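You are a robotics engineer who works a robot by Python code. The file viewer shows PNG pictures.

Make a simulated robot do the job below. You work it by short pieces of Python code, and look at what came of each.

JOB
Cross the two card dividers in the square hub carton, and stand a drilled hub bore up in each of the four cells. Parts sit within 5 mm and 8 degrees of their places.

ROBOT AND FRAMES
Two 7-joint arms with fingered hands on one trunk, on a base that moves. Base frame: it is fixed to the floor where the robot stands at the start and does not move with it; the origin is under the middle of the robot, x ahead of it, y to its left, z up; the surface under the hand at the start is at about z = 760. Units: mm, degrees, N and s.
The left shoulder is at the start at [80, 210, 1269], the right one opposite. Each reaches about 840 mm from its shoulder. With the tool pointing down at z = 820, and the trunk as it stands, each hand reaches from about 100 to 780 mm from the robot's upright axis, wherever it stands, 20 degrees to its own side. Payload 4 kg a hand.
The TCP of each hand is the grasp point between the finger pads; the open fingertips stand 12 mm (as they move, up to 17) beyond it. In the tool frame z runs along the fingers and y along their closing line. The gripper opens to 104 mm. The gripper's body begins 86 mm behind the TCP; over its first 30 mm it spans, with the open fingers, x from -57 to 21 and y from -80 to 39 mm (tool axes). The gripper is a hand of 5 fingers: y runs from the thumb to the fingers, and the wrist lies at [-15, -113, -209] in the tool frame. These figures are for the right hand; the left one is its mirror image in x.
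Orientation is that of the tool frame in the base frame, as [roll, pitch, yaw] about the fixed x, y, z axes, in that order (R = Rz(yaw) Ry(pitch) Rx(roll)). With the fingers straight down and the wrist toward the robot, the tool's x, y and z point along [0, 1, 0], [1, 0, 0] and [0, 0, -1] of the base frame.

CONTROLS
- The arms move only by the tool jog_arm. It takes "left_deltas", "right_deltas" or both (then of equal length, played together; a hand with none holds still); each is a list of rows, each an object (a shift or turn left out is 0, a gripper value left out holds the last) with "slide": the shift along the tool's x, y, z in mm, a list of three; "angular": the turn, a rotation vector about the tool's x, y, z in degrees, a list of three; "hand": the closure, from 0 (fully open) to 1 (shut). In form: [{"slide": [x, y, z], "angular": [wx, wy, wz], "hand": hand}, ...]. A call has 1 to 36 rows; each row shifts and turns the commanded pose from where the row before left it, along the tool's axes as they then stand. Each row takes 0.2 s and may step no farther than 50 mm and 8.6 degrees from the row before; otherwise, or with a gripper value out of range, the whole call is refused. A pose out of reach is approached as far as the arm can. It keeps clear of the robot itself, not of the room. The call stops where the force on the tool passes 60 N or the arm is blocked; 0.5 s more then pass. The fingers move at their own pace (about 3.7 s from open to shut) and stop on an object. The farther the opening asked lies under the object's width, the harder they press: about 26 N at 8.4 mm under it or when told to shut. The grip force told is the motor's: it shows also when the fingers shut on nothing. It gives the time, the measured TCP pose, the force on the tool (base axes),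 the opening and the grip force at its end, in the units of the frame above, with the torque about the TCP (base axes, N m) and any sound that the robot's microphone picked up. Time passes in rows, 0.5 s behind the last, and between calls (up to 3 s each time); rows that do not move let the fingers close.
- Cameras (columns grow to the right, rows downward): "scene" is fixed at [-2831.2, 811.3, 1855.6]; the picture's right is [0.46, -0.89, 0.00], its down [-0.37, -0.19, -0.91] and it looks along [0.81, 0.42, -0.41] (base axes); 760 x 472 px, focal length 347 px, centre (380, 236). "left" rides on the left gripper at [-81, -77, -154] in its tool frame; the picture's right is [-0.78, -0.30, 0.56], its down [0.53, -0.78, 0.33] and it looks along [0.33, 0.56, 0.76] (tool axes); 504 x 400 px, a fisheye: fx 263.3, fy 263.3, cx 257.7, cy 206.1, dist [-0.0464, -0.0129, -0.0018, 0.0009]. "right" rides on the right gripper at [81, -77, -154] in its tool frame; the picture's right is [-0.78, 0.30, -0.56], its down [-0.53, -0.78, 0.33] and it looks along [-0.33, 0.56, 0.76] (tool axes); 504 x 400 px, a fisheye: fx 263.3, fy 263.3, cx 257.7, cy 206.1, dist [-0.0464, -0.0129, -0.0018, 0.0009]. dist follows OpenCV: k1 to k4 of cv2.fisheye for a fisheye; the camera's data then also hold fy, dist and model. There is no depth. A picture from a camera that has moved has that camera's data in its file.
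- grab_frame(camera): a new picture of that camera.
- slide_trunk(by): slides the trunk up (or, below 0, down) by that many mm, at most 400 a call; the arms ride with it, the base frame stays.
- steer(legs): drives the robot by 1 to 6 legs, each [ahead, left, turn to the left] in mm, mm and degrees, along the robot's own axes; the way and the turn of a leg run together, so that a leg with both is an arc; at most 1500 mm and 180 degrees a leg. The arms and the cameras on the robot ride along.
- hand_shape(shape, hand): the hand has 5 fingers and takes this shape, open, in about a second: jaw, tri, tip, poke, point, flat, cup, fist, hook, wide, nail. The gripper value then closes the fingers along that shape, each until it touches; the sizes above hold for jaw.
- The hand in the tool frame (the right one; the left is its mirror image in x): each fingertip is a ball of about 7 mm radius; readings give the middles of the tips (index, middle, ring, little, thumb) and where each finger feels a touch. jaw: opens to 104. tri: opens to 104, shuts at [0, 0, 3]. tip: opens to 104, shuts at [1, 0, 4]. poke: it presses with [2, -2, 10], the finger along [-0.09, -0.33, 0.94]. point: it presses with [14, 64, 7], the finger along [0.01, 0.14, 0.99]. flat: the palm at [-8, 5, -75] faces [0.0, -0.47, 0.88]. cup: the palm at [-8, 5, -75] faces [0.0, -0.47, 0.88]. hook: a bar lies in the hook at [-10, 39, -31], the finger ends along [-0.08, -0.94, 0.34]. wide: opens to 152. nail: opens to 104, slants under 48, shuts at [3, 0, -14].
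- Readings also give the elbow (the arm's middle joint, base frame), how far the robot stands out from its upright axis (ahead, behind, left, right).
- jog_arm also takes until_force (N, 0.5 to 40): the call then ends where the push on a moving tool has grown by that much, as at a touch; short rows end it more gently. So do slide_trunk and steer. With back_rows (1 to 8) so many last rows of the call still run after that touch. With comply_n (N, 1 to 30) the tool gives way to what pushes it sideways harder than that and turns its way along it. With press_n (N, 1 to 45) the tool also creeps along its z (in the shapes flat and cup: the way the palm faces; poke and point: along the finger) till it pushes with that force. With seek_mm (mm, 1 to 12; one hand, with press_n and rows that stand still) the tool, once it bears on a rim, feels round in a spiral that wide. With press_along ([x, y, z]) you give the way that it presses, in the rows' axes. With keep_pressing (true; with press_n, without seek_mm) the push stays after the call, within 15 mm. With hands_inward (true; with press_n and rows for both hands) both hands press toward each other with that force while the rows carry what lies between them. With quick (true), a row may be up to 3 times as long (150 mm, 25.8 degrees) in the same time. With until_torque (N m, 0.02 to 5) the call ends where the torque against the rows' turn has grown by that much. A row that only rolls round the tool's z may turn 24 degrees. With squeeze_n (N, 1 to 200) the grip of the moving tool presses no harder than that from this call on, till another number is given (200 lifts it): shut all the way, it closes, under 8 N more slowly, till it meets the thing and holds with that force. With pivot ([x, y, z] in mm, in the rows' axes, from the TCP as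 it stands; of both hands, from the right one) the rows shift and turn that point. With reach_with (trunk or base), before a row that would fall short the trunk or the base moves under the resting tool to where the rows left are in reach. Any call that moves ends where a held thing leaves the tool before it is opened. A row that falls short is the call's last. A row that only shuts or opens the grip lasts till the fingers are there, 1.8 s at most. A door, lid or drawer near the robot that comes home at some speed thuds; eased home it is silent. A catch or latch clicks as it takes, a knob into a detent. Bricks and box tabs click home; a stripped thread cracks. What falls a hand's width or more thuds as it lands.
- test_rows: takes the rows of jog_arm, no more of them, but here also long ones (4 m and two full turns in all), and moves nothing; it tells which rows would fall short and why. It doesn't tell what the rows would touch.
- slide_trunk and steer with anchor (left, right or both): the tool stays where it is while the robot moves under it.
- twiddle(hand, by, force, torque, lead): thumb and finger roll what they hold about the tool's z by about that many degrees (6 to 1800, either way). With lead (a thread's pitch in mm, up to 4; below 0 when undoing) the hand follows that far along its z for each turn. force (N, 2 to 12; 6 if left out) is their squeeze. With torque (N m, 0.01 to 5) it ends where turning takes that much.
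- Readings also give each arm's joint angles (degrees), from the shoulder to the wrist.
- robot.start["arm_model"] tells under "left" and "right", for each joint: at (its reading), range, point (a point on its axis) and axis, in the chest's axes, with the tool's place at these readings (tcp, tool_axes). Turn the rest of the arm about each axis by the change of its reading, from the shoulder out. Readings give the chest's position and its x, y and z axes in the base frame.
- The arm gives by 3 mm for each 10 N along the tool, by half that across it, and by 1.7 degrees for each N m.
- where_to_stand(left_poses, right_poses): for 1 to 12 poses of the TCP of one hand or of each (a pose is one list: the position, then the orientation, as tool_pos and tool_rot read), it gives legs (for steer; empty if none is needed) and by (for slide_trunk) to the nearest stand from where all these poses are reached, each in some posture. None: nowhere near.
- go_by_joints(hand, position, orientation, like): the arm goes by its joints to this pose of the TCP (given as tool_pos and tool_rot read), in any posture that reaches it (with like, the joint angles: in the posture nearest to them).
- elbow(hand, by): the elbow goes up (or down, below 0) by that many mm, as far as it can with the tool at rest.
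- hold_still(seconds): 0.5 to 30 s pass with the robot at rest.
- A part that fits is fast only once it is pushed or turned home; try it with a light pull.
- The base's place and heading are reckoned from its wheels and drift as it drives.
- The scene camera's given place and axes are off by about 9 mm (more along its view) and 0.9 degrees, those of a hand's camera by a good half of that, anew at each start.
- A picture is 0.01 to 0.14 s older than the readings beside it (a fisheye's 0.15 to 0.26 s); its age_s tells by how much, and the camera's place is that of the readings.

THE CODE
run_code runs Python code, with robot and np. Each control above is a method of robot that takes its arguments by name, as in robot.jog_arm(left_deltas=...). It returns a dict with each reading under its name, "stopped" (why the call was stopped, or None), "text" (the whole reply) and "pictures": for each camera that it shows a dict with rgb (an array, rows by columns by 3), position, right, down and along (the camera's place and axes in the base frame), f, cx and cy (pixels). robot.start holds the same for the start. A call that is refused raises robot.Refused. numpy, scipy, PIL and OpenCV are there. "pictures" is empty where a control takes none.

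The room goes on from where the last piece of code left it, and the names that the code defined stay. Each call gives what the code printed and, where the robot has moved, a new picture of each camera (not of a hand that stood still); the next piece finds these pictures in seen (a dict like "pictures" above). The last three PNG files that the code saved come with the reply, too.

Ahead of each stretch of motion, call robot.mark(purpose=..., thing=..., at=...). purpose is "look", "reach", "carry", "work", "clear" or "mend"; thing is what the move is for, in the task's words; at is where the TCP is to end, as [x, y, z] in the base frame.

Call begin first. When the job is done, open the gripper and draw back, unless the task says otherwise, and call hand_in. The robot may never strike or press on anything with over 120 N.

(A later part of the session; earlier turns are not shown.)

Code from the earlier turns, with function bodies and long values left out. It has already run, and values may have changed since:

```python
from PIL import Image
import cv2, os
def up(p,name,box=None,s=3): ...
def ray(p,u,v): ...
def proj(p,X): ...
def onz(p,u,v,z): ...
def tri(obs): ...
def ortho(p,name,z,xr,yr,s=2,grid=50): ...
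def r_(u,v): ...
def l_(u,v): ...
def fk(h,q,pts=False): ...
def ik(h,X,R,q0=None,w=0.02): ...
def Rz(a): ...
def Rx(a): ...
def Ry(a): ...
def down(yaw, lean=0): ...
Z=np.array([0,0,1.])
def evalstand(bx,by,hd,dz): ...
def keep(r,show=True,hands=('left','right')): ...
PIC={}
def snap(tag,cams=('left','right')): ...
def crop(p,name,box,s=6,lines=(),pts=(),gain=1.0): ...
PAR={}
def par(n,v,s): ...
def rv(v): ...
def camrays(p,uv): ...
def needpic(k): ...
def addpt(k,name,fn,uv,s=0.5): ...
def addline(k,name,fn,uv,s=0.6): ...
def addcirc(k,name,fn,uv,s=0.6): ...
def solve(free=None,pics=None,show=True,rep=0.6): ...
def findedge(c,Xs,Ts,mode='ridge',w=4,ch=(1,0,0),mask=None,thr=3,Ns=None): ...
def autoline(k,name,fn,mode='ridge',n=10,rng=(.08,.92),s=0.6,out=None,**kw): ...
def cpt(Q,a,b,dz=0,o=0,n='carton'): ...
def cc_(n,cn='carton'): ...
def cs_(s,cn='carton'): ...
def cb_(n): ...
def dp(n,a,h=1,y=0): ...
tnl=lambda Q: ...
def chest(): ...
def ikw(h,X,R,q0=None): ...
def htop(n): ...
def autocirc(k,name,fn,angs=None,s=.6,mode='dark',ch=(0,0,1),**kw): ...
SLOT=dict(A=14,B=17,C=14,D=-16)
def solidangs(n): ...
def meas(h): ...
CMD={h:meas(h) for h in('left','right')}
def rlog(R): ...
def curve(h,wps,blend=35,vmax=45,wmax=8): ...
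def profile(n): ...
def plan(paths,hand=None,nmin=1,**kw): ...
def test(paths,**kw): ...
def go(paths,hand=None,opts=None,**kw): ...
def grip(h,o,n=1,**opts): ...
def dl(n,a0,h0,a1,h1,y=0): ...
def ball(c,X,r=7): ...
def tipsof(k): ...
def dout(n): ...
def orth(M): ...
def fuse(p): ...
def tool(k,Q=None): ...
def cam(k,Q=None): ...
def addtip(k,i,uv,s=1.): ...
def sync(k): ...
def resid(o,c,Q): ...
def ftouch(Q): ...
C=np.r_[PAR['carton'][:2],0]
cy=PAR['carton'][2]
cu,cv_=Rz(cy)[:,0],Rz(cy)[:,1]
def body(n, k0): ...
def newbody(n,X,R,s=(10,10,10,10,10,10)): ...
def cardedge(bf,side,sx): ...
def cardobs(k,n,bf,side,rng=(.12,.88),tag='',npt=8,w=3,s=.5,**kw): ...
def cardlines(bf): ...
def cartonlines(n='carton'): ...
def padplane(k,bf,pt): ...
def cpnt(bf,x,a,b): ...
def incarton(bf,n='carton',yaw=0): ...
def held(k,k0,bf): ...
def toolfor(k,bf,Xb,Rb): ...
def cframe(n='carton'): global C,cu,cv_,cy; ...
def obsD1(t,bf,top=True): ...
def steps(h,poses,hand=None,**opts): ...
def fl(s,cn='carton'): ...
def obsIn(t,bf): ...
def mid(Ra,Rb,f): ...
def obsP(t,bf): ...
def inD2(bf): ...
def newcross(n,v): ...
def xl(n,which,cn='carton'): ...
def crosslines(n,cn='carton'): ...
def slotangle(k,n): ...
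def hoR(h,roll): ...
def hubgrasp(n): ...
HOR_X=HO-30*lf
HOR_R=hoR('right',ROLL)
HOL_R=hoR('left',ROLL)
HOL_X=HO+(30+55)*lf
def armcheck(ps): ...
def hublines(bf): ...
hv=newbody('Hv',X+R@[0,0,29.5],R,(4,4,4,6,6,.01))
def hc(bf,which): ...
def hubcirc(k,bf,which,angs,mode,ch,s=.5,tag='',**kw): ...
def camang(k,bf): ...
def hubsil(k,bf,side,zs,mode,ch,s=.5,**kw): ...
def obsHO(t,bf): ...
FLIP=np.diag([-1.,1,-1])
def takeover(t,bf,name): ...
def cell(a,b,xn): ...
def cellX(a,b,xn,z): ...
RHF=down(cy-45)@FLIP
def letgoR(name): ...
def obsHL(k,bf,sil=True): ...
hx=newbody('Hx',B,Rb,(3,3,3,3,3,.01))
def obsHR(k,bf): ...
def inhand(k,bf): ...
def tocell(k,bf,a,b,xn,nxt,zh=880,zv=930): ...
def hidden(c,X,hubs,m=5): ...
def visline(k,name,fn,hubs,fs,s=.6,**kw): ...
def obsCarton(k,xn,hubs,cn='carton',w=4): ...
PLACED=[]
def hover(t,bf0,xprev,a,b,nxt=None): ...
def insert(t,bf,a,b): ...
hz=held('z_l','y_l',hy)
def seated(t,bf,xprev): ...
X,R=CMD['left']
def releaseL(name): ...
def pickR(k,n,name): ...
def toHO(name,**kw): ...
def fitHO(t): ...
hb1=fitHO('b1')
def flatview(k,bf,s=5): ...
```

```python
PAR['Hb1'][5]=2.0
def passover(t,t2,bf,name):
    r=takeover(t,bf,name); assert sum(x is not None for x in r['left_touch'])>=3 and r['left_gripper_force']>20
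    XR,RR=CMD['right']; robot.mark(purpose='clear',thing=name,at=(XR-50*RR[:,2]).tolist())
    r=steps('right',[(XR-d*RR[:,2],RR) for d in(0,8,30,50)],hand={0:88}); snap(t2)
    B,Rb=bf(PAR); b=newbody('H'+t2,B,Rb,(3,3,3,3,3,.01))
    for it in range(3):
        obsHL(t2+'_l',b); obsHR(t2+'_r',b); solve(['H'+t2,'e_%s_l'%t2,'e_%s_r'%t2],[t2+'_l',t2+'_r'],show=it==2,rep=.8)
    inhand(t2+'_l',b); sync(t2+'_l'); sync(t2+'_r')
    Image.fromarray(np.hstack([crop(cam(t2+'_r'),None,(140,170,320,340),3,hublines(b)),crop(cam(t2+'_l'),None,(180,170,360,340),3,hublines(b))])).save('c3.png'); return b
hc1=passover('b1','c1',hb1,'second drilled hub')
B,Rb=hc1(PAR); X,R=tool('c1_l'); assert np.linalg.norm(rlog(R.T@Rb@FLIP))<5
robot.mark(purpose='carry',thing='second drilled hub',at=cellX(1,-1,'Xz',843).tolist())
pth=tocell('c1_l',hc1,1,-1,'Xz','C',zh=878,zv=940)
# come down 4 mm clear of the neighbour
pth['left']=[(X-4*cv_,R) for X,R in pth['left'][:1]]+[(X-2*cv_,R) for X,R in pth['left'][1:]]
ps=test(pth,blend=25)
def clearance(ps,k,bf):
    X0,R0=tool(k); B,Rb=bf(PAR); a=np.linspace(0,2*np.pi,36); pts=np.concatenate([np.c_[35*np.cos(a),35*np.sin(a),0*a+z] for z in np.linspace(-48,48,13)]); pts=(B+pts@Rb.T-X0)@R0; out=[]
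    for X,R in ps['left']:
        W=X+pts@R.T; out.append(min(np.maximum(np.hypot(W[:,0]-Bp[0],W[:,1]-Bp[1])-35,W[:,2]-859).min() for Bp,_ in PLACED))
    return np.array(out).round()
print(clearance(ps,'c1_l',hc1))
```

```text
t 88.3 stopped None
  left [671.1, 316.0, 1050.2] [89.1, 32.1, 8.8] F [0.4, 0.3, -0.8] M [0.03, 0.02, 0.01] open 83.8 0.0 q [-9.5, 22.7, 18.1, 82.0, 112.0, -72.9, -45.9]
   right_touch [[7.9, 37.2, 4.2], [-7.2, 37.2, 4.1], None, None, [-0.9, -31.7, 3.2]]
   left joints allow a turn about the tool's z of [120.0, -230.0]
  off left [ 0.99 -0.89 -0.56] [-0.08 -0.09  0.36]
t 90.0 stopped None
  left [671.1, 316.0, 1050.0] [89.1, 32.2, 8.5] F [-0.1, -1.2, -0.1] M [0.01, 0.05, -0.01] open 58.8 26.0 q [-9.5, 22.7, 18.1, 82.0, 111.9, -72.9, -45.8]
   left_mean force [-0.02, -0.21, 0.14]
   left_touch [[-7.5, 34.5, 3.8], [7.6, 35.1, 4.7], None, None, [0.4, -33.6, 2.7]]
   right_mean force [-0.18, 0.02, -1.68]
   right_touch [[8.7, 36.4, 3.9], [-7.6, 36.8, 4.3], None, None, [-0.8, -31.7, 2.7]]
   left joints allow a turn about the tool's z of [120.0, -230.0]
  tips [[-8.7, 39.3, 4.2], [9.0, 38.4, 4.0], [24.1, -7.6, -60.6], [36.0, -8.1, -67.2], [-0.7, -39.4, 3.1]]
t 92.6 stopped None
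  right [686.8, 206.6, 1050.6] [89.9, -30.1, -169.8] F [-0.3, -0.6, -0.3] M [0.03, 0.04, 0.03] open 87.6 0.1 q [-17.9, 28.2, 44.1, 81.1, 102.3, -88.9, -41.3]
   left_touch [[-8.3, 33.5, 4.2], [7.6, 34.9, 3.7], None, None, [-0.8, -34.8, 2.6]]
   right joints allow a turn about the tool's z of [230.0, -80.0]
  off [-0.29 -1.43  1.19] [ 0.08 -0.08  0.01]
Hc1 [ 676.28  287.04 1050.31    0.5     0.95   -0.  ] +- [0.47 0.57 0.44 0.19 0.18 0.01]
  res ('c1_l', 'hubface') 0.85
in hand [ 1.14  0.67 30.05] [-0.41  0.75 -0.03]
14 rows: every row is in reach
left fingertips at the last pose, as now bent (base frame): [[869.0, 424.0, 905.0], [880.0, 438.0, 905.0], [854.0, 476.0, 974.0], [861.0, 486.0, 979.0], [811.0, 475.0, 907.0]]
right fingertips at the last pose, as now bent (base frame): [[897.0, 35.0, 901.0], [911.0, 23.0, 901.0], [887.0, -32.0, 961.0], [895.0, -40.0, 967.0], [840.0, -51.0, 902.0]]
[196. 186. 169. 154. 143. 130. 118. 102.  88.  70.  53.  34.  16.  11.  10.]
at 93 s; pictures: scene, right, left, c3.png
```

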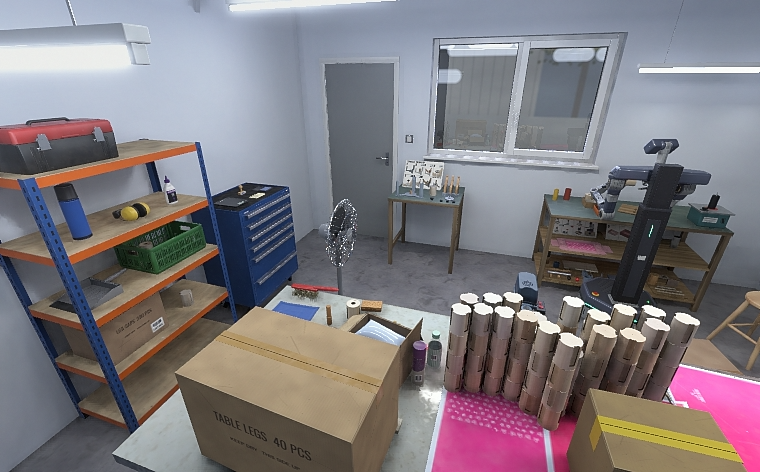

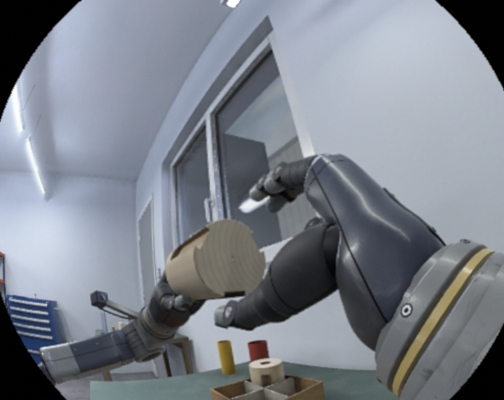

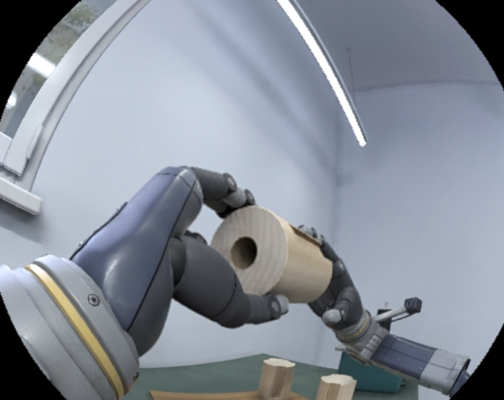

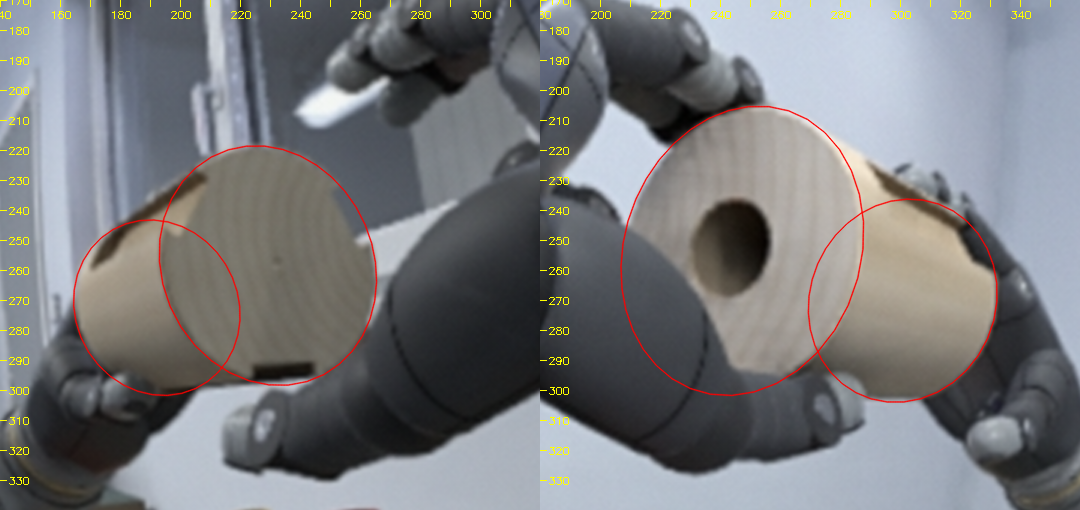

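```python
r=go(pth,blend=25,vmax=40,wmax=7); snap('d1')
hd1=hover('d1',held('d1_l','c1_l',hc1),'Xz',1,-1,'C'); print(slotangle('d1_r','C'))
```

```text
t 96.9 stopped None
  left [845.0, 454.1, 910.1] [-179.7, 0.8, 54.7] F [-0.1, 0.3, 0.8] M [-0.01, -0.01, 0.0] open 58.6 26.1 q [7.2, 69.1, -16.7, 39.8, 40.6, -79.4, -39.7]
  right [873.4, -8.3, 905.0] [179.9, 0.2, 141.2] F [1.0, -0.1, -0.5] M [0.04, 0.02, 0.03] open 87.6 0.1 q [21.7, 62.7, 2.7, 49.7, 30.7, -93.5, -57.2]
   left_touch [[-8.0, 34.0, 3.8], [8.3, 35.4, 4.0], None, None, [0.2, -34.3, 2.8]]
   left joints allow a turn about the tool's z of [20.0, -110.0]
   right joints allow a turn about the tool's z of [150.0, -30.0]
  off left [3.41 0.64 2.03] [-0.1  -0.06 -0.31]
  off right [0.09 4.1  0.26] [-0.05 -0.22 -0.1 ]
Xd1 [-0.18  1.31 -1.67  0.63 -0.16 -0.12] +- [0.26 0.27 0.25 0.33 0.3  0.3 ]
e_d1_l [-0.7  -0.67 -1.1  -0.07 -0.    0.01] +- [0.21 0.24 0.42 0.09 0.1  0.09]
  res ('d1_l', 'hubface') 0.95
hub bottom [ 39.29 -40.61 832.14] tilt [0.53 0.6 ] cell (array([ 38.35, -38.06]), array([76.34, 76.6 ]))
in hand [ 0.6   0.23 29.86] [-0.34  0.08 -0.03]
(np.float64(15.166395647970914), np.float64(36.0))
at 97 s; pictures: scene, right, left, c1.png
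```

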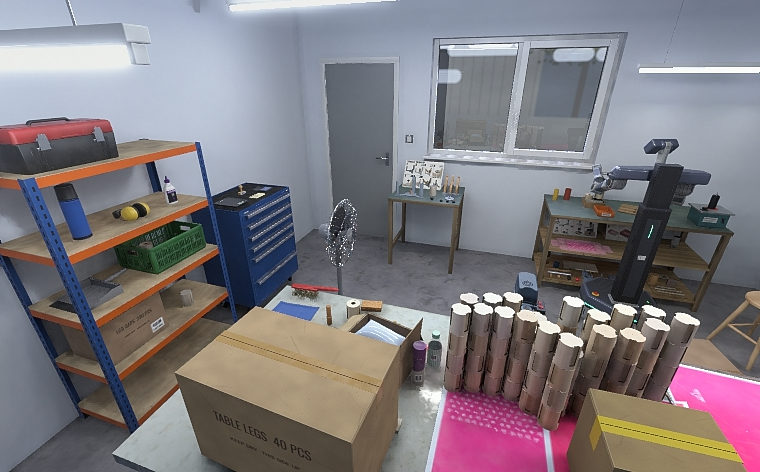

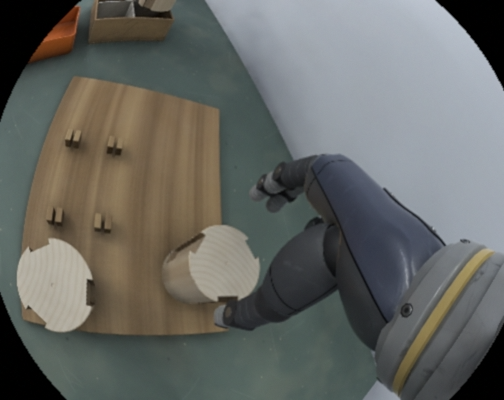

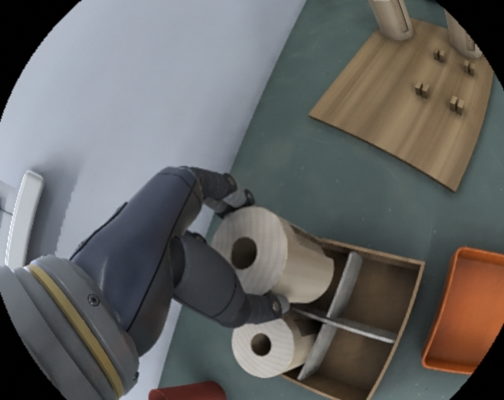

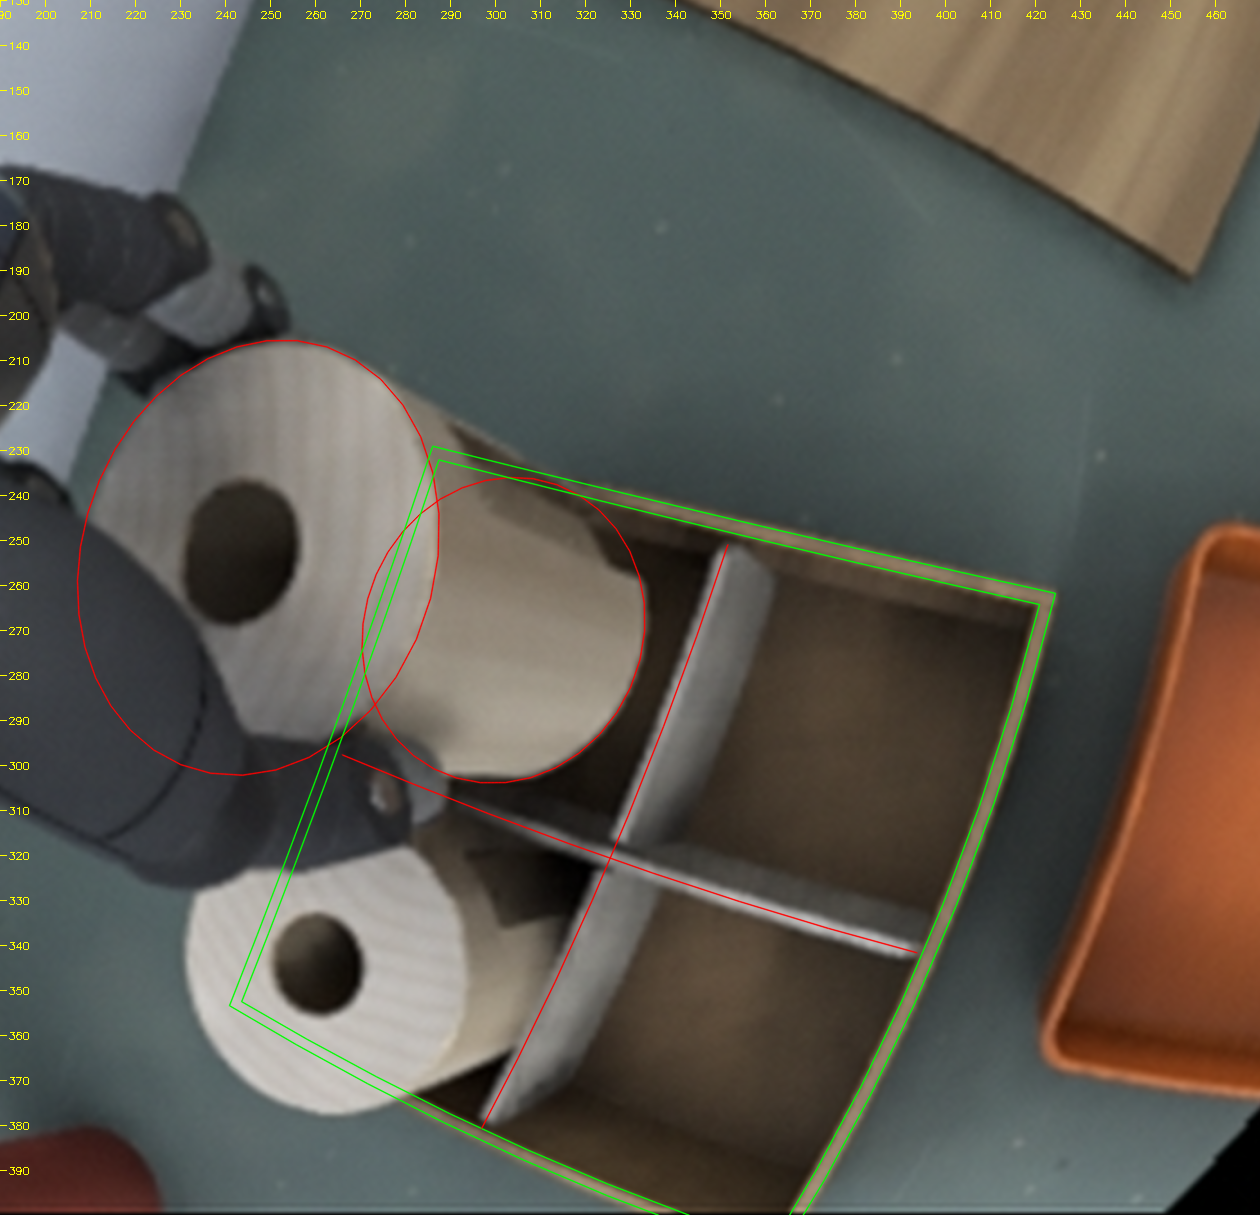

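```python
def insert(t,bf,a,b,off=(0,0)):
    k=t+'_l'; sync(k); L=PAR['hlen'][0]/2; B,Rb=bf(PAR); z0=B[2]-L
    zs=list(np.linspace(z0,821,max(2,int(np.ceil((z0-821)/4)))+1)[1:])+[819,817,815,812,807,802,797,792,787,782,777,772,768,765,763,761.5,760,758.5,757,755.5,754]
    return steps('left',[toolfor(k,bf,cellX(a,b,'X'+t,z+L)+off[0]*cu+off[1]*cv_,RHF) for z in zs],until_force=3.5)
r=insert('d1',hd1,1,-1,(.3,-.5)); snap('e1')
he1=held('e1_l','d1_l',hd1); seated('e1',he1,'Xd1')
crop(cam('e1_l'),'c1.png',(190,150,470,400),3.5,hublines(he1))
```

```text
t 101.8 stopped stopped in row 22 (left hand): the force on the tool changed by as much as was asked; the commanded pose now lies on the row's line, as far along as the tool got
  left [842.1, 454.8, 840.2] [-179.5, -0.1, 55.2] F [0.9, 0.4, 0.2] M [0.0, -0.02, 0.0] open 58.2 26.0 q [7.6, 62.5, -19.0, 39.1, 41.1, -71.7, -42.4]
   left_touch [[-9.2, 34.2, 4.3], [8.3, 34.5, 3.5], None, None, [-0.2, -34.4, 3.0]]
   left joints allow a turn about the tool's z of [20.0, -110.0]
   stopped in row 22 (left hand) the force on the tool changed by as much as was asked; the commanded pose now lies on the row's line, as far along as the tool got
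  off [-0.05 -0.14  8.48] [0.24 0.03 0.19]
Xe1 [ 0.06  1.38 -1.67  0.42 -0.14 -0.12] +- [0.3  0.35 0.23 0.38 0.3  0.3 ]
hub bottom [ 37.87 -39.02 763.3 ] tilt [-0.09 -0.16]
at 102 s; pictures: scene, left, c1.png
```

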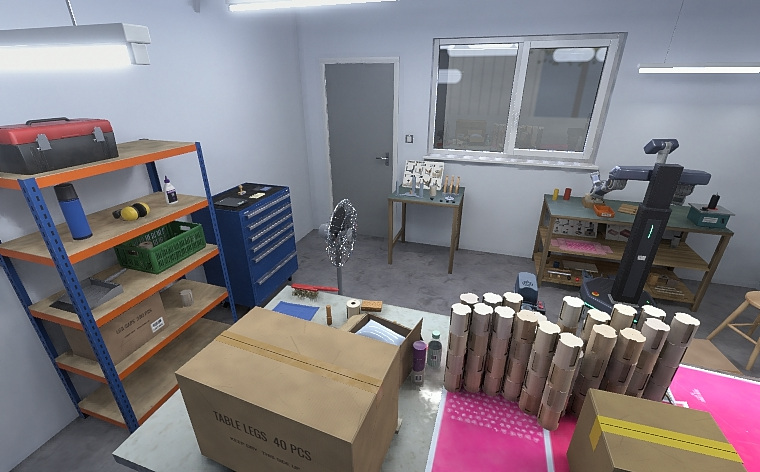

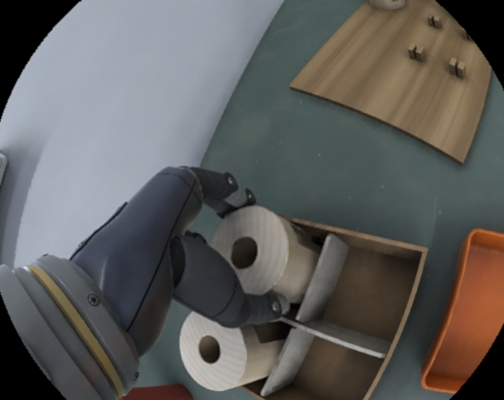

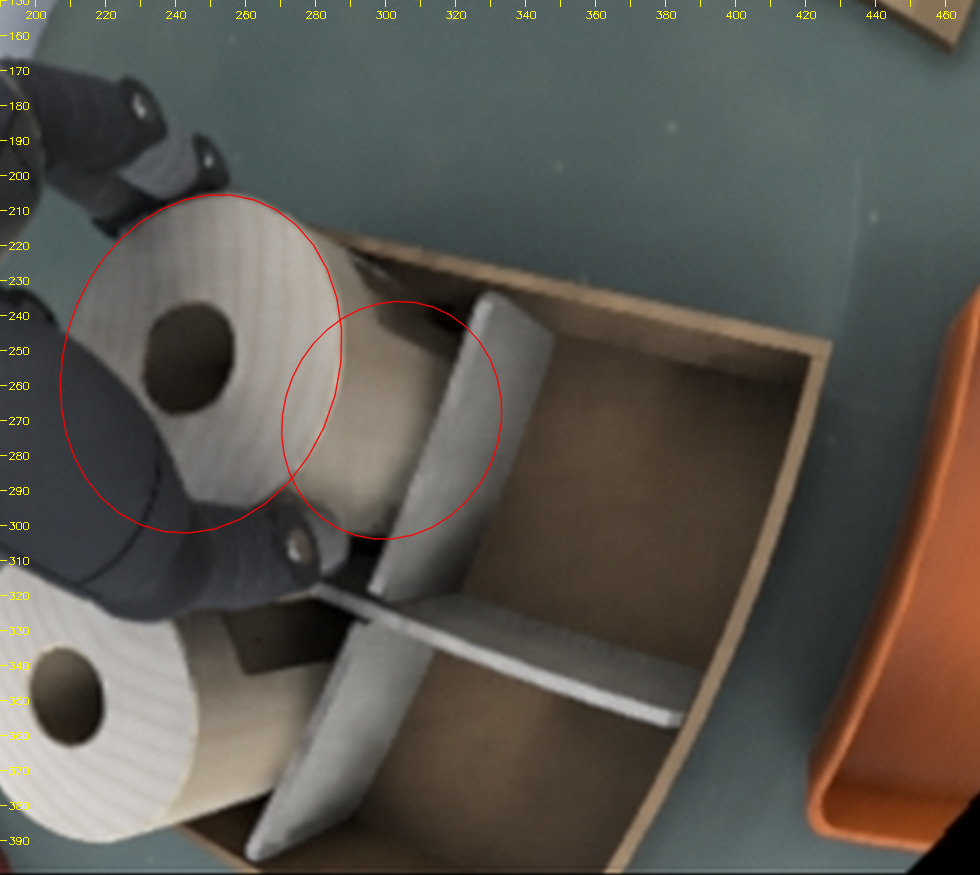

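```python
r=releaseL('second drilled hub'); snap('f1',['left'])
PLACED.append((cellX(1,-1,'Xe1',811),Z))
crop(cam('f1_l'),'c1.png',(190,130,470,400),3)
r=pickR('d1_r','C','third drilled hub')
r=toHO('third drilled hub'); snap('g1'); hg1=fitHO('g1')
Image.fromarray(flatview('g1_r',hg1,7)).save('c3.png')
```

```text
t 105.4 stopped None
  left [842.0, 454.8, 893.2] [-179.5, -0.1, 55.2] F [0.8, 0.5, 0.0] M [-0.01, -0.01, 0.0] open 85.6 0.0 q [7.9, 66.6, -18.6, 42.1, 40.8, -77.9, -39.0]
   left joints allow a turn about the tool's z of [20.0, -110.0]
  off [-0.1  0.  -2. ] [0. 0. 0.]
hC [873.39 -12.41] +- [0.22 0.21]
t 106.8 stopped None
  right [874.1, -12.1, 843.6] [179.9, -0.1, 141.2] F [0.2, 0.2, -0.8] M [-0.02, -0.02, -0.01] open 85.9 0.0 q [22.1, 58.1, 2.8, 46.0, 30.9, -86.9, -61.9]
   right joints allow a turn about the tool's z of [150.0, -30.0]
  off right [ 0.71  0.31 -1.14] [ 0.14  0.02 -0.1 ]
t 108.5 stopped None
  right [874.0, -12.1, 843.6] [180.0, -0.1, 141.2] F [0.3, 0.5, 0.2] M [-0.05, 0.03, 0.01] open 58.9 26.1 q [22.0, 58.2, 2.8, 46.0, 30.8, -86.9, -61.8]
   left_mean force [0.0, -0.01, 0.21]
   right_mean force [0.07, -0.1, 0.06]
   right_touch [[7.9, 34.6, 4.5], [-7.8, 33.9, 4.4], None, None, [0.5, -35.2, 2.2]]
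   right joints allow a turn about the tool's z of [150.0, -30.0]
  tips [[9.1, 38.1, 3.6], [-8.6, 38.1, 2.6], [-25.0, -7.2, -61.3], [-36.0, -6.7, -65.7], [-0.3, -40.1, 3.7]]
t 112.3 stopped None
  right [680.6, 256.6, 1048.8] [90.3, -30.1, -170.3] F [0.2, -0.4, -1.6] M [-0.07, 0.0, 0.02] open 57.4 26.1 q [-24.1, 26.3, 40.9, 82.6, 102.9, -80.8, -45.2]
  left [656.4, 370.6, 1048.9] [90.2, 29.9, 10.1] F [-0.5, 0.1, -1.1] M [-0.02, 0.03, 0.0] open 91.3 0.0 q [-1.1, 23.6, 18.7, 81.2, 112.7, -81.0, -44.0]
   right_touch [[7.5, 32.8, 3.7], [-7.1, 33.7, 4.1], None, None, [0.0, -36.0, 3.4]]
   left joints allow a turn about the tool's z of [90.0, -230.0]
   right joints allow a turn about the tool's z of [230.0, -120.0]
  off right [ 3.09 -1.15 -1.2 ] [-0.27  0.05 -0.25]
  off left [-0.95 -0.37 -1.1 ] [ 0.19 -0.07 -0.1 ]
Hg1 [ 676.18  285.51 1047.26    0.03   -0.47   -0.  ] +- [0.48 0.69 0.45 0.26 0.21 0.01]
[-1.23 -0.87 28.57] [ 0.04 -0.49 -0.  ]
at 112 s; pictures: scene, right, left, c1.png, c2.png, c3.png
```

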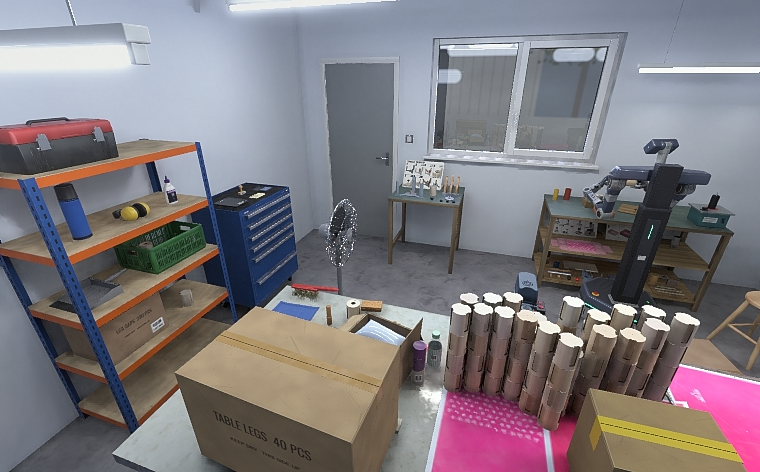

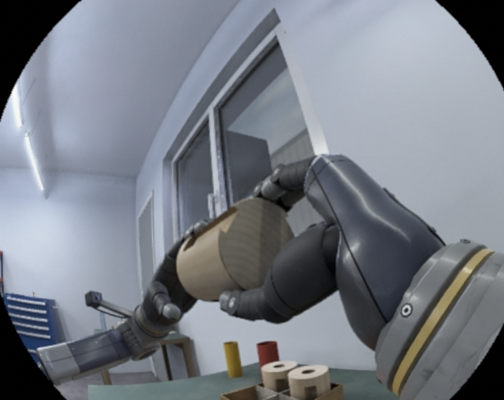

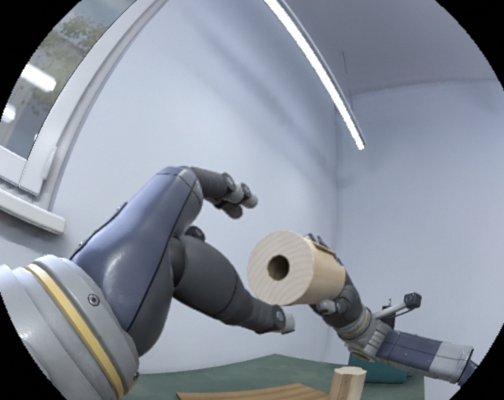

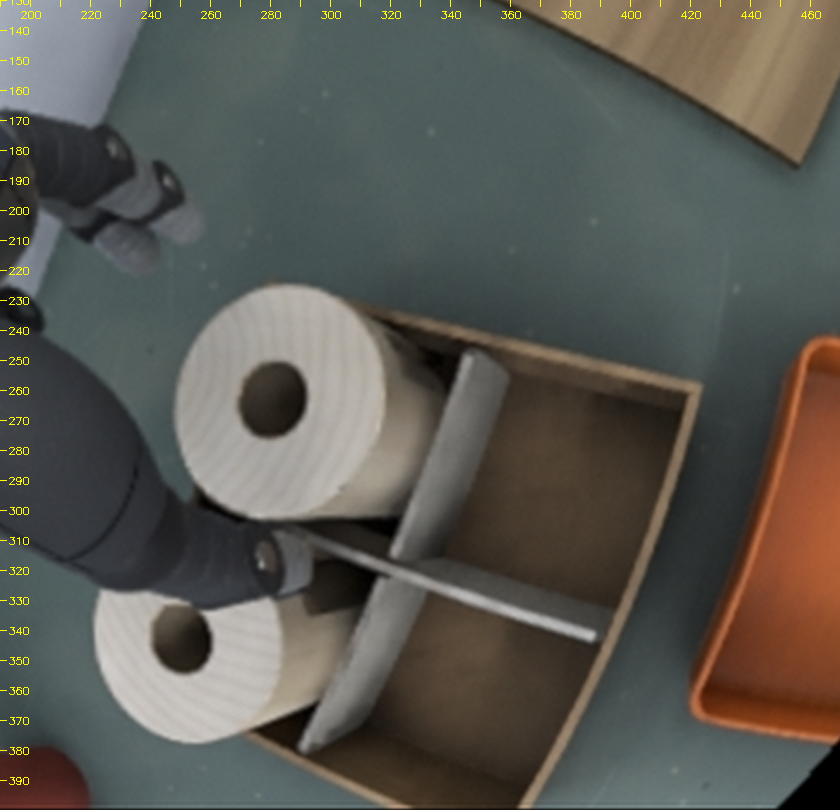

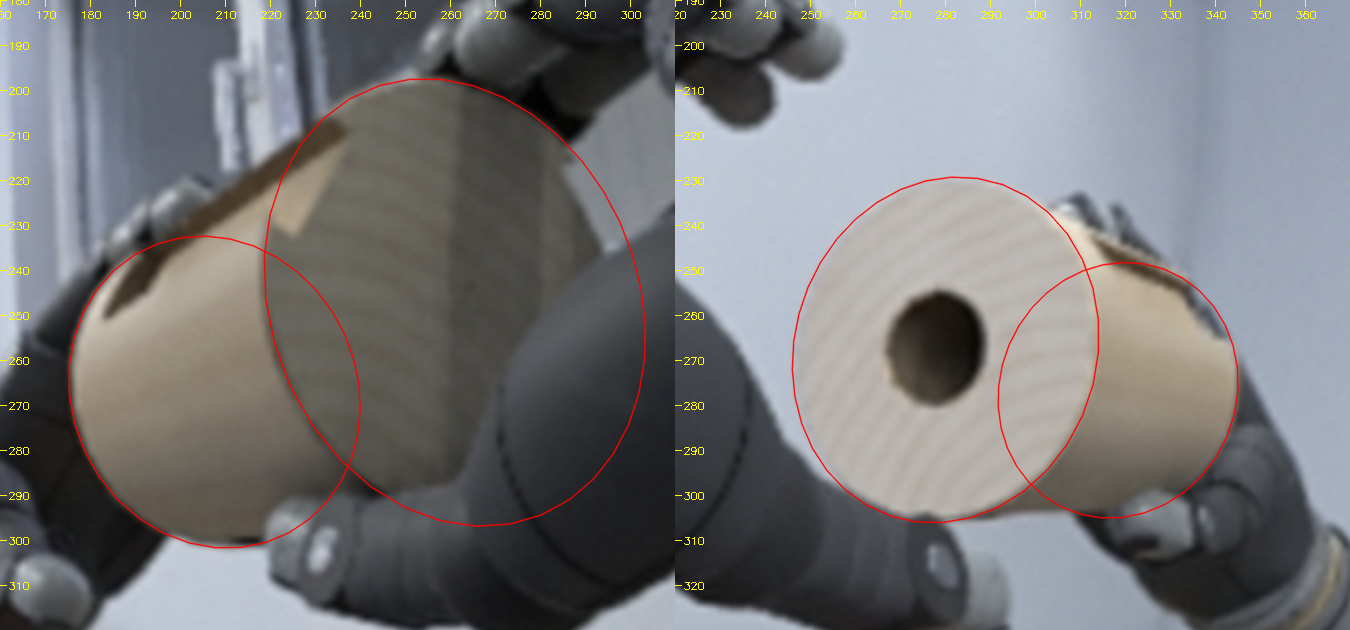

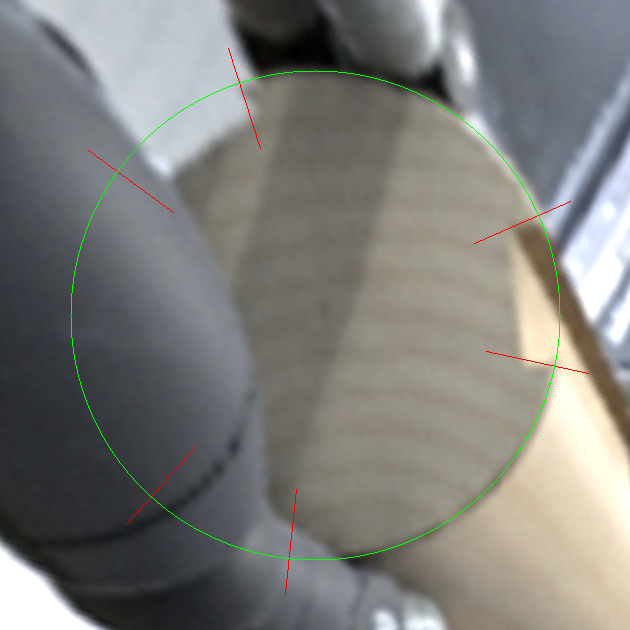

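```python
hh1=passover('g1','h1',hg1,'third drilled hub')
B,Rb=hh1(PAR); X,R=tool('h1_l'); assert np.linalg.norm(rlog(R.T@Rb@FLIP))<5
RHF=down(cy-60)@FLIP
pth=tocell('h1_l',hh1,-1,1,'Xe1','D',zh=878,zv=945)
pth['left']=[(X-6*cu,R) for X,R in pth['left'][:1]]+[(X-3.5*cu,R) for X,R in pth['left'][1:]]
ps=test(pth,blend=25); print(clearance(ps,'h1_l',hh1)); armcheck(ps)
```

```text
t 113.8 stopped None
  left [671.8, 316.3, 1047.0] [89.2, 30.1, 9.1] F [0.2, -0.2, -1.2] M [0.01, 0.0, 0.02] open 84.1 0.1 q [-8.4, 22.7, 16.7, 81.1, 113.4, -73.5, -48.9]
   right_touch [[8.3, 33.5, 3.9], [-7.9, 32.9, 3.5], None, None, [0.4, -36.6, 3.0]]
   left joints allow a turn about the tool's z of [120.0, -230.0]
  off left [0.72 0.36 0.03] [-0.13 -0.03 -0.01]
t 115.3 stopped None
  left [671.8, 316.3, 1047.1] [89.3, 30.1, 9.1] F [0.4, -0.4, 0.2] M [0.0, 0.0, -0.04] open 59.9 26.3 q [-8.4, 22.8, 16.7, 81.0, 113.4, -73.5, -48.8]
   left_mean force [0.31, -0.1, 0.02]
   left_touch [[-8.1, 34.6, 5.0], [7.8, 34.2, 4.2], None, None, [-0.2, -34.8, 3.0]]
   right_mean force [0.03, 0.04, -2.02]
   right_touch [[8.1, 33.6, 3.8], [-7.9, 32.3, 3.8], None, None, [-0.4, -36.2, 3.2]]
   left joints allow a turn about the tool's z of [120.0, -230.0]
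  tips [[-9.0, 37.4, 4.1], [9.0, 37.7, 4.4], [25.7, -7.0, -59.8], [36.4, -6.7, -65.9], [0.3, -38.6, 2.9]]
t 117.3 stopped None
  right [688.0, 207.7, 1050.0] [89.7, -30.4, -169.8] F [0.6, -0.5, 0.8] M [-0.01, -0.01, 0.01] open 88.9 0.2 q [-16.9, 27.6, 41.9, 81.4, 103.3, -87.5, -41.2]
   left_touch [[-8.1, 32.7, 4.1], [8.5, 33.2, 4.1], None, None, [-0.3, -35.4, 2.9]]
   right joints allow a turn about the tool's z of [230.0, -80.0]
  off [-1.09 -0.31  0.99] [0.47 0.37 0.13]
Hh1 [ 676.69  284.69 1046.5     0.19    2.18    0.  ] +- [0.47 0.64 0.44 0.2  0.18 0.01]
  res ('h1_r', 'hubflat2') 2.2
in hand [ 0.28 -0.87 32.34] [-0.2   2.06  0.03]
15 rows: every row is in reach
left fingertips at the last pose, as now bent (base frame): [[767.0, 482.0, 906.0], [781.0, 494.0, 905.0], [768.0, 538.0, 973.0], [777.0, 545.0, 978.0], [724.0, 547.0, 906.0]]
right fingertips at the last pose, as now bent (base frame): [[768.0, 20.0, 901.0], [775.0, 3.0, 901.0], [726.0, -32.0, 960.0], [728.0, -43.0, 967.0], [675.0, -25.0, 902.0]]
[162. 157. 148. 138. 126. 111.  96.  80.  66.  56.  51.  43.  38.  14.  12.  11.]
left [ 671.48  316.61 1047.12] [ -8.  23.  17.  80. 113. -74. -49.] 0.0 elbow [177.76 189.29 854.58] wrist [593.38 514.67 939.73]
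left [ 687.43  358.27 1032.65] [  4.  33.  12.  78.  97. -84. -41.] 0.0 elbow [223.33 215.29 874.61] wrist [605.96 579.23 995.26]
left [ 706.57  408.25 1015.29] [ 14.  45.   5.  72.  82. -95. -39.] 0.0 elbow [271.25 255.56 912.49] wrist [ 626.74  627.1  1066.17]
left [725.72 458.23 997.92] [  19.   57.   -4.   64.   69. -101.  -43.] 0.0 elbow [304.85 290.56 958.81] wrist [ 653.45  643.16 1129.99]
left [744.86 508.22 980.56] [  21.   67.  -15.   55.   58. -102.  -49.] 0.0 elbow [ 326.93  310.79 1004.7 ] wrist [ 685.01  632.16 1175.28]
left [750.89 517.97 910.32] [ 21.  62. -19.  54.  52. -96. -54.] 0.0 elbow [314.42 307.61 981.33] wrist [ 695.64  618.72 1119.26]
left [750.89 517.97 910.32] [ 21.  62. -19.  54.  52. -96. -54.] 0.0 elbow [314.42 307.61 981.33] wrist [ 695.64  618.72 1119.26]
right [ 687.48  207.73 1050.81] [-17.  28.  42.  81. 103. -87. -41.] 0.0 elbow [ 196.25 -161.07  865.46] wrist [680.09  -5.64 944.46]
right [ 691.58  166.54 1030.47] [ -8.  27.  40.  91.  87. -92. -31.] 0.0 elbow [ 198.93 -180.39  863.78] wrist [650.83 -65.11 990.91]
right [ 696.5   117.11 1006.05] [   2.   31.   36.  100.   69. -101.  -23.] 0.0 elbow [ 217.15 -202.69  871.04] wrist [ 621.86 -104.8  1051.55]
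right [701.41  67.69 981.64] [   9.   35.   28.  105.   50. -109.  -21.] 0.0 elbow [ 236.22 -225.66  882.3 ] wrist [ 604.31 -111.48 1105.54]
right [706.33  18.27 957.22] [  19.   38.   12.  107.   33. -112.  -20.] 0.0 elbow [ 237.94 -260.54  887.83] wrist [ 601.54  -91.54 1141.19]
right [722.83  -6.87 904.74] [  19.   34.    4.  105.   17. -106.  -23.] 0.0 elbow [ 220.97 -257.58  877.09] wrist [ 621.8   -60.66 1113.98]
right [722.83  -6.87 904.74] [  19.   34.    4.  105.   17. -106.  -23.] 0.0 elbow [ 220.97 -257.58  877.09] wrist [ 621.8   -60.66 1113.98]
at 117 s; pictures: scene, right, left, c3.png
```

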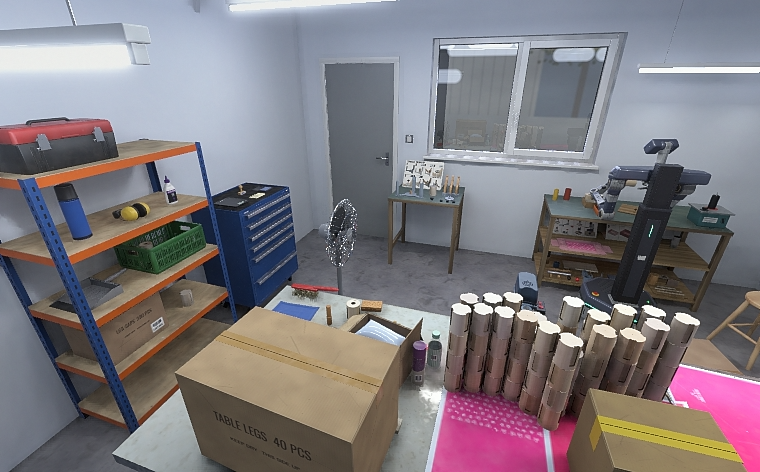

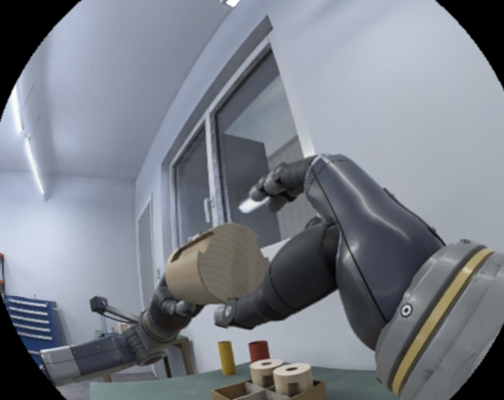

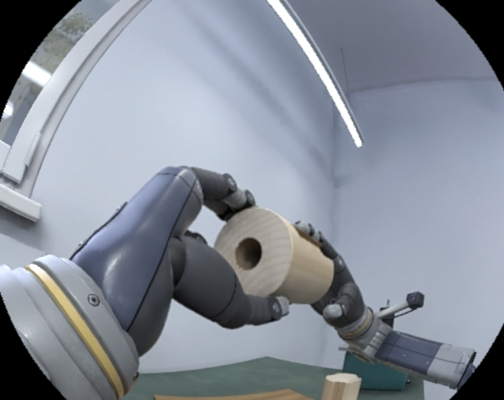

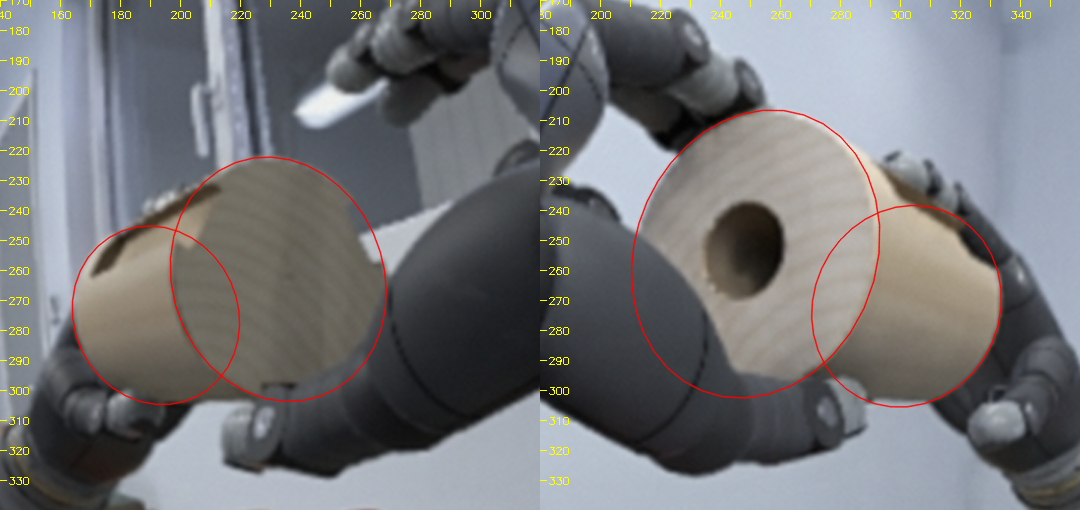

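```python
robot.mark(purpose='carry',thing='third drilled hub',at=cellX(-1,1,'Xe1',843).tolist())
r=go(pth,blend=25,vmax=34,wmax=7); snap('i1')
hi1=hover('i1',held('i1_l','h1_l',hh1),'Xe1',-1,1,'D'); print(slotangle('i1_r','D'))
```

```text
t 121.7 stopped None
  left [750.4, 514.7, 909.3] [180.0, 2.1, 40.0] F [-0.1, 0.3, 0.9] M [0.0, 0.01, 0.0] open 58.0 26.1 q [20.4, 60.9, -17.5, 56.4, 50.8, -97.2, -54.0]
  right [723.2, -6.5, 905.7] [179.7, 0.4, 111.0] F [0.7, 0.4, -0.7] M [0.0, 0.04, 0.01] open 88.9 0.1 q [16.4, 33.6, 7.3, 105.5, 16.4, -106.1, -25.2]
   left_touch [[-8.6, 33.5, 4.0], [6.4, 33.4, 5.0], None, None, [0.3, -34.5, 3.1]]
   left joints allow a turn about the tool's z of [40.0, -180.0]
   right joints allow a turn about the tool's z of [210.0, -180.0]
  off left [-0.49 -3.27 -1.02] [-0.17 -0.1  -0.07]
  off right [0.37 0.37 0.96] [-0.27 -0.42  0.5 ]
Xi1 [-0.25  1.24 -1.87  0.61 -0.19 -0.11] +- [0.52 0.59 0.52 0.54 0.29 0.3 ]
e_i1_l [-0.76 -0.43 -0.35 -0.01  0.03 -0.03] +- [0.28 0.27 0.44 0.09 0.1  0.09]
  res ('i1_l', 'hubflat') 0.8
  res ('i1_l', 'hubface') 1.2
hub bottom [-45.11  36.9  829.7 ] tilt [0.46 0.28] cell (array([-38.5 ,  39.34]), array([76.04, 74.03]))
in hand [-0.14 -1.08 32.18] [-0.1   1.56  0.03]
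(np.float64(-15.500000000000007), np.float64(36.666666666666664))
at 122 s; pictures: scene, right, left, c1.png
```

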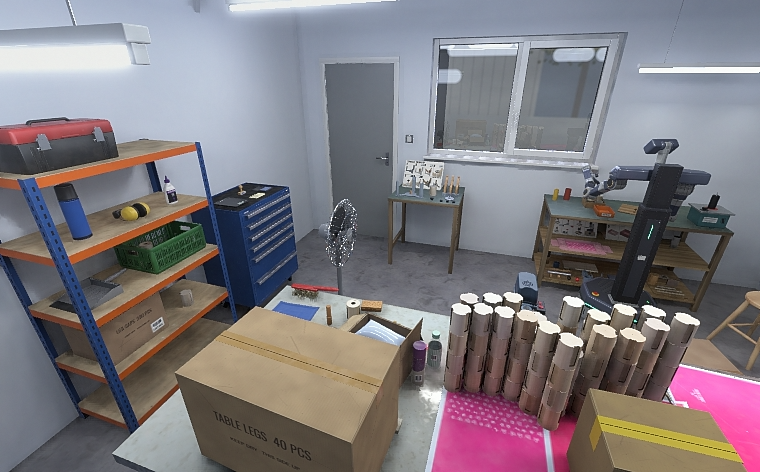

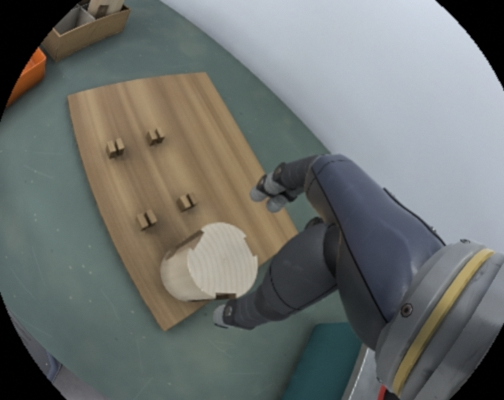

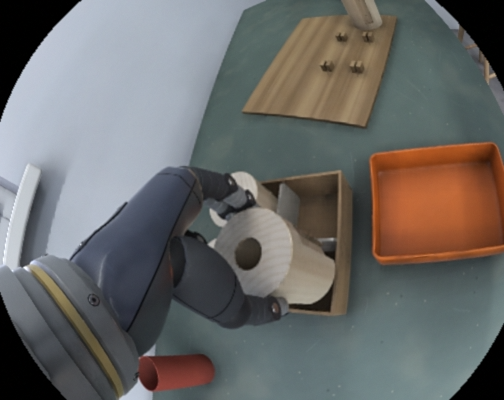

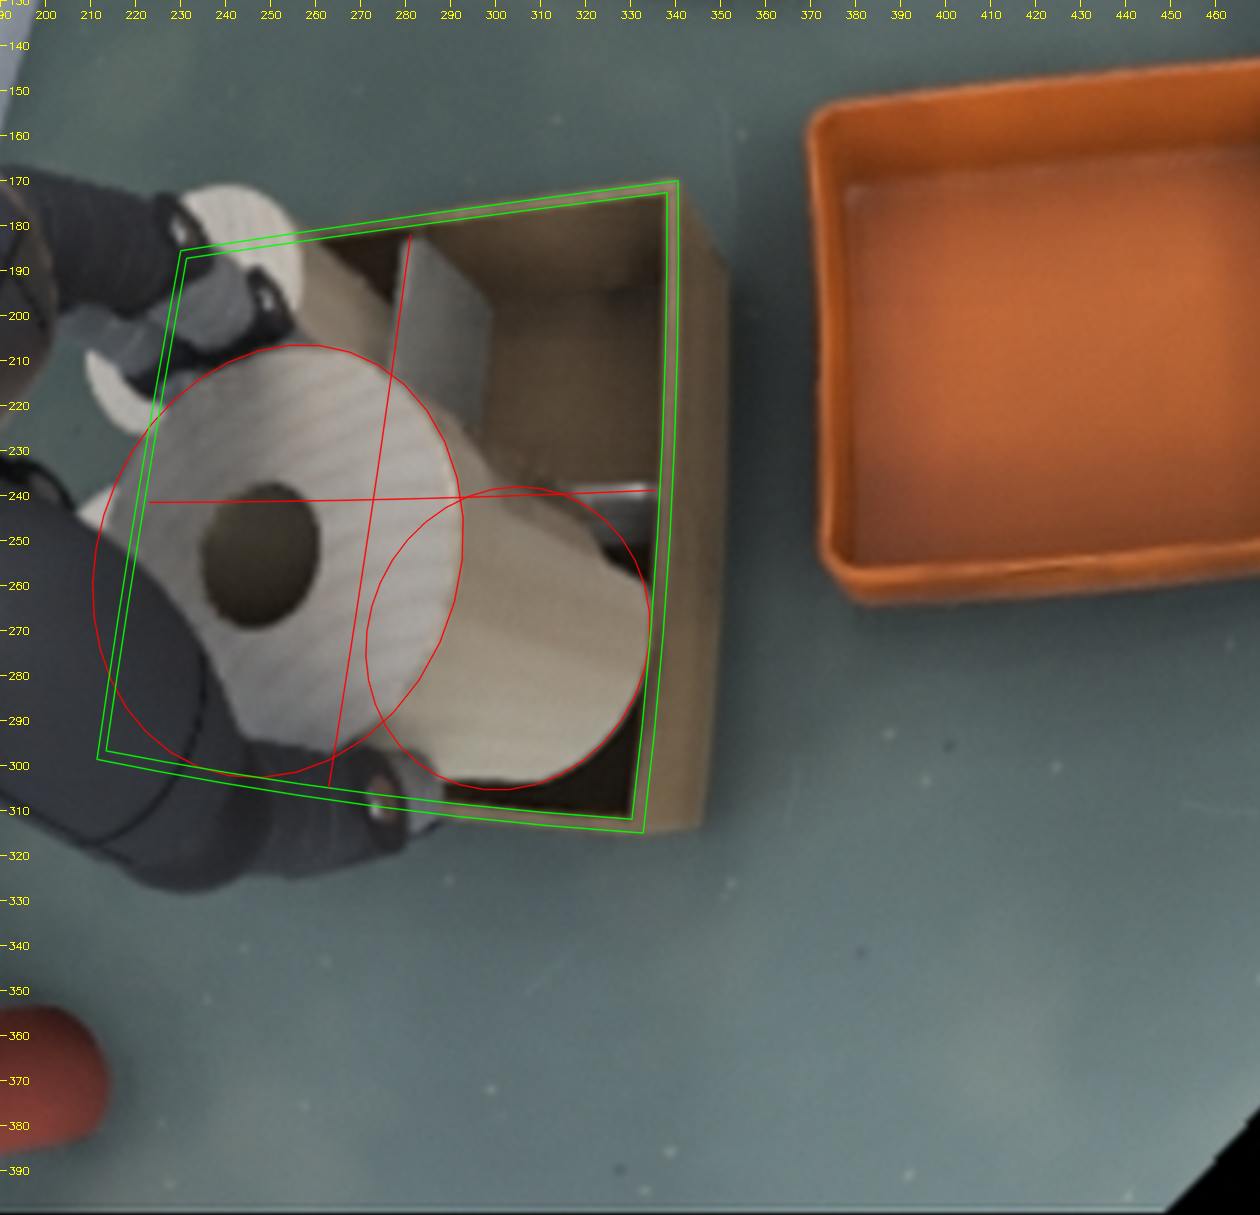

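```python
sync('i1_l'); r=go({'left':[toolfor('i1_l',hi1,cellX(-1,1,'Xi1',822+47.85),RHF)]},nmin=3); snap('j1')
hj1=hover('j1',held('j1_l','i1_l',hi1),'Xi1',-1,1)
```

```text
t 122.6 stopped None
  left [755.6, 519.7, 901.8] [-180.0, 1.6, 40.0] F [0.1, 0.3, 0.3] M [0.02, 0.04, 0.03] open 58.0 25.8 q [20.3, 60.9, -17.5, 54.6, 50.5, -95.7, -55.6]
   left_touch [[-9.4, 33.7, 3.9], [7.2, 32.8, 3.2], None, None, [0.2, -35.6, 2.8]]
   left joints allow a turn about the tool's z of [40.0, -180.0]
  off left [ 1.12  1.3  -0.21] [-0.1  -0.03 -0.07]
Xj1 [-0.32  1.26 -1.96  0.57 -0.21 -0.11] +- [0.52 0.56 0.52 0.52 0.29 0.3 ]
e_j1_l [-1.09 -1.61  0.29 -0.09  0.03 -0.05] +- [0.25 0.27 0.44 0.09 0.1  0.09]
  res ('j1_l', 'hubflat') 0.76
hub bottom [-39.74  37.97 823.17] tilt [0.28 0.42] cell (array([-38.5 ,  39.36]), array([76.02, 73.98]))
in hand [-0.79 -1.15 32.05] [-0.21  1.23  0.03]
at 123 s; pictures: scene, left, c1.png
```

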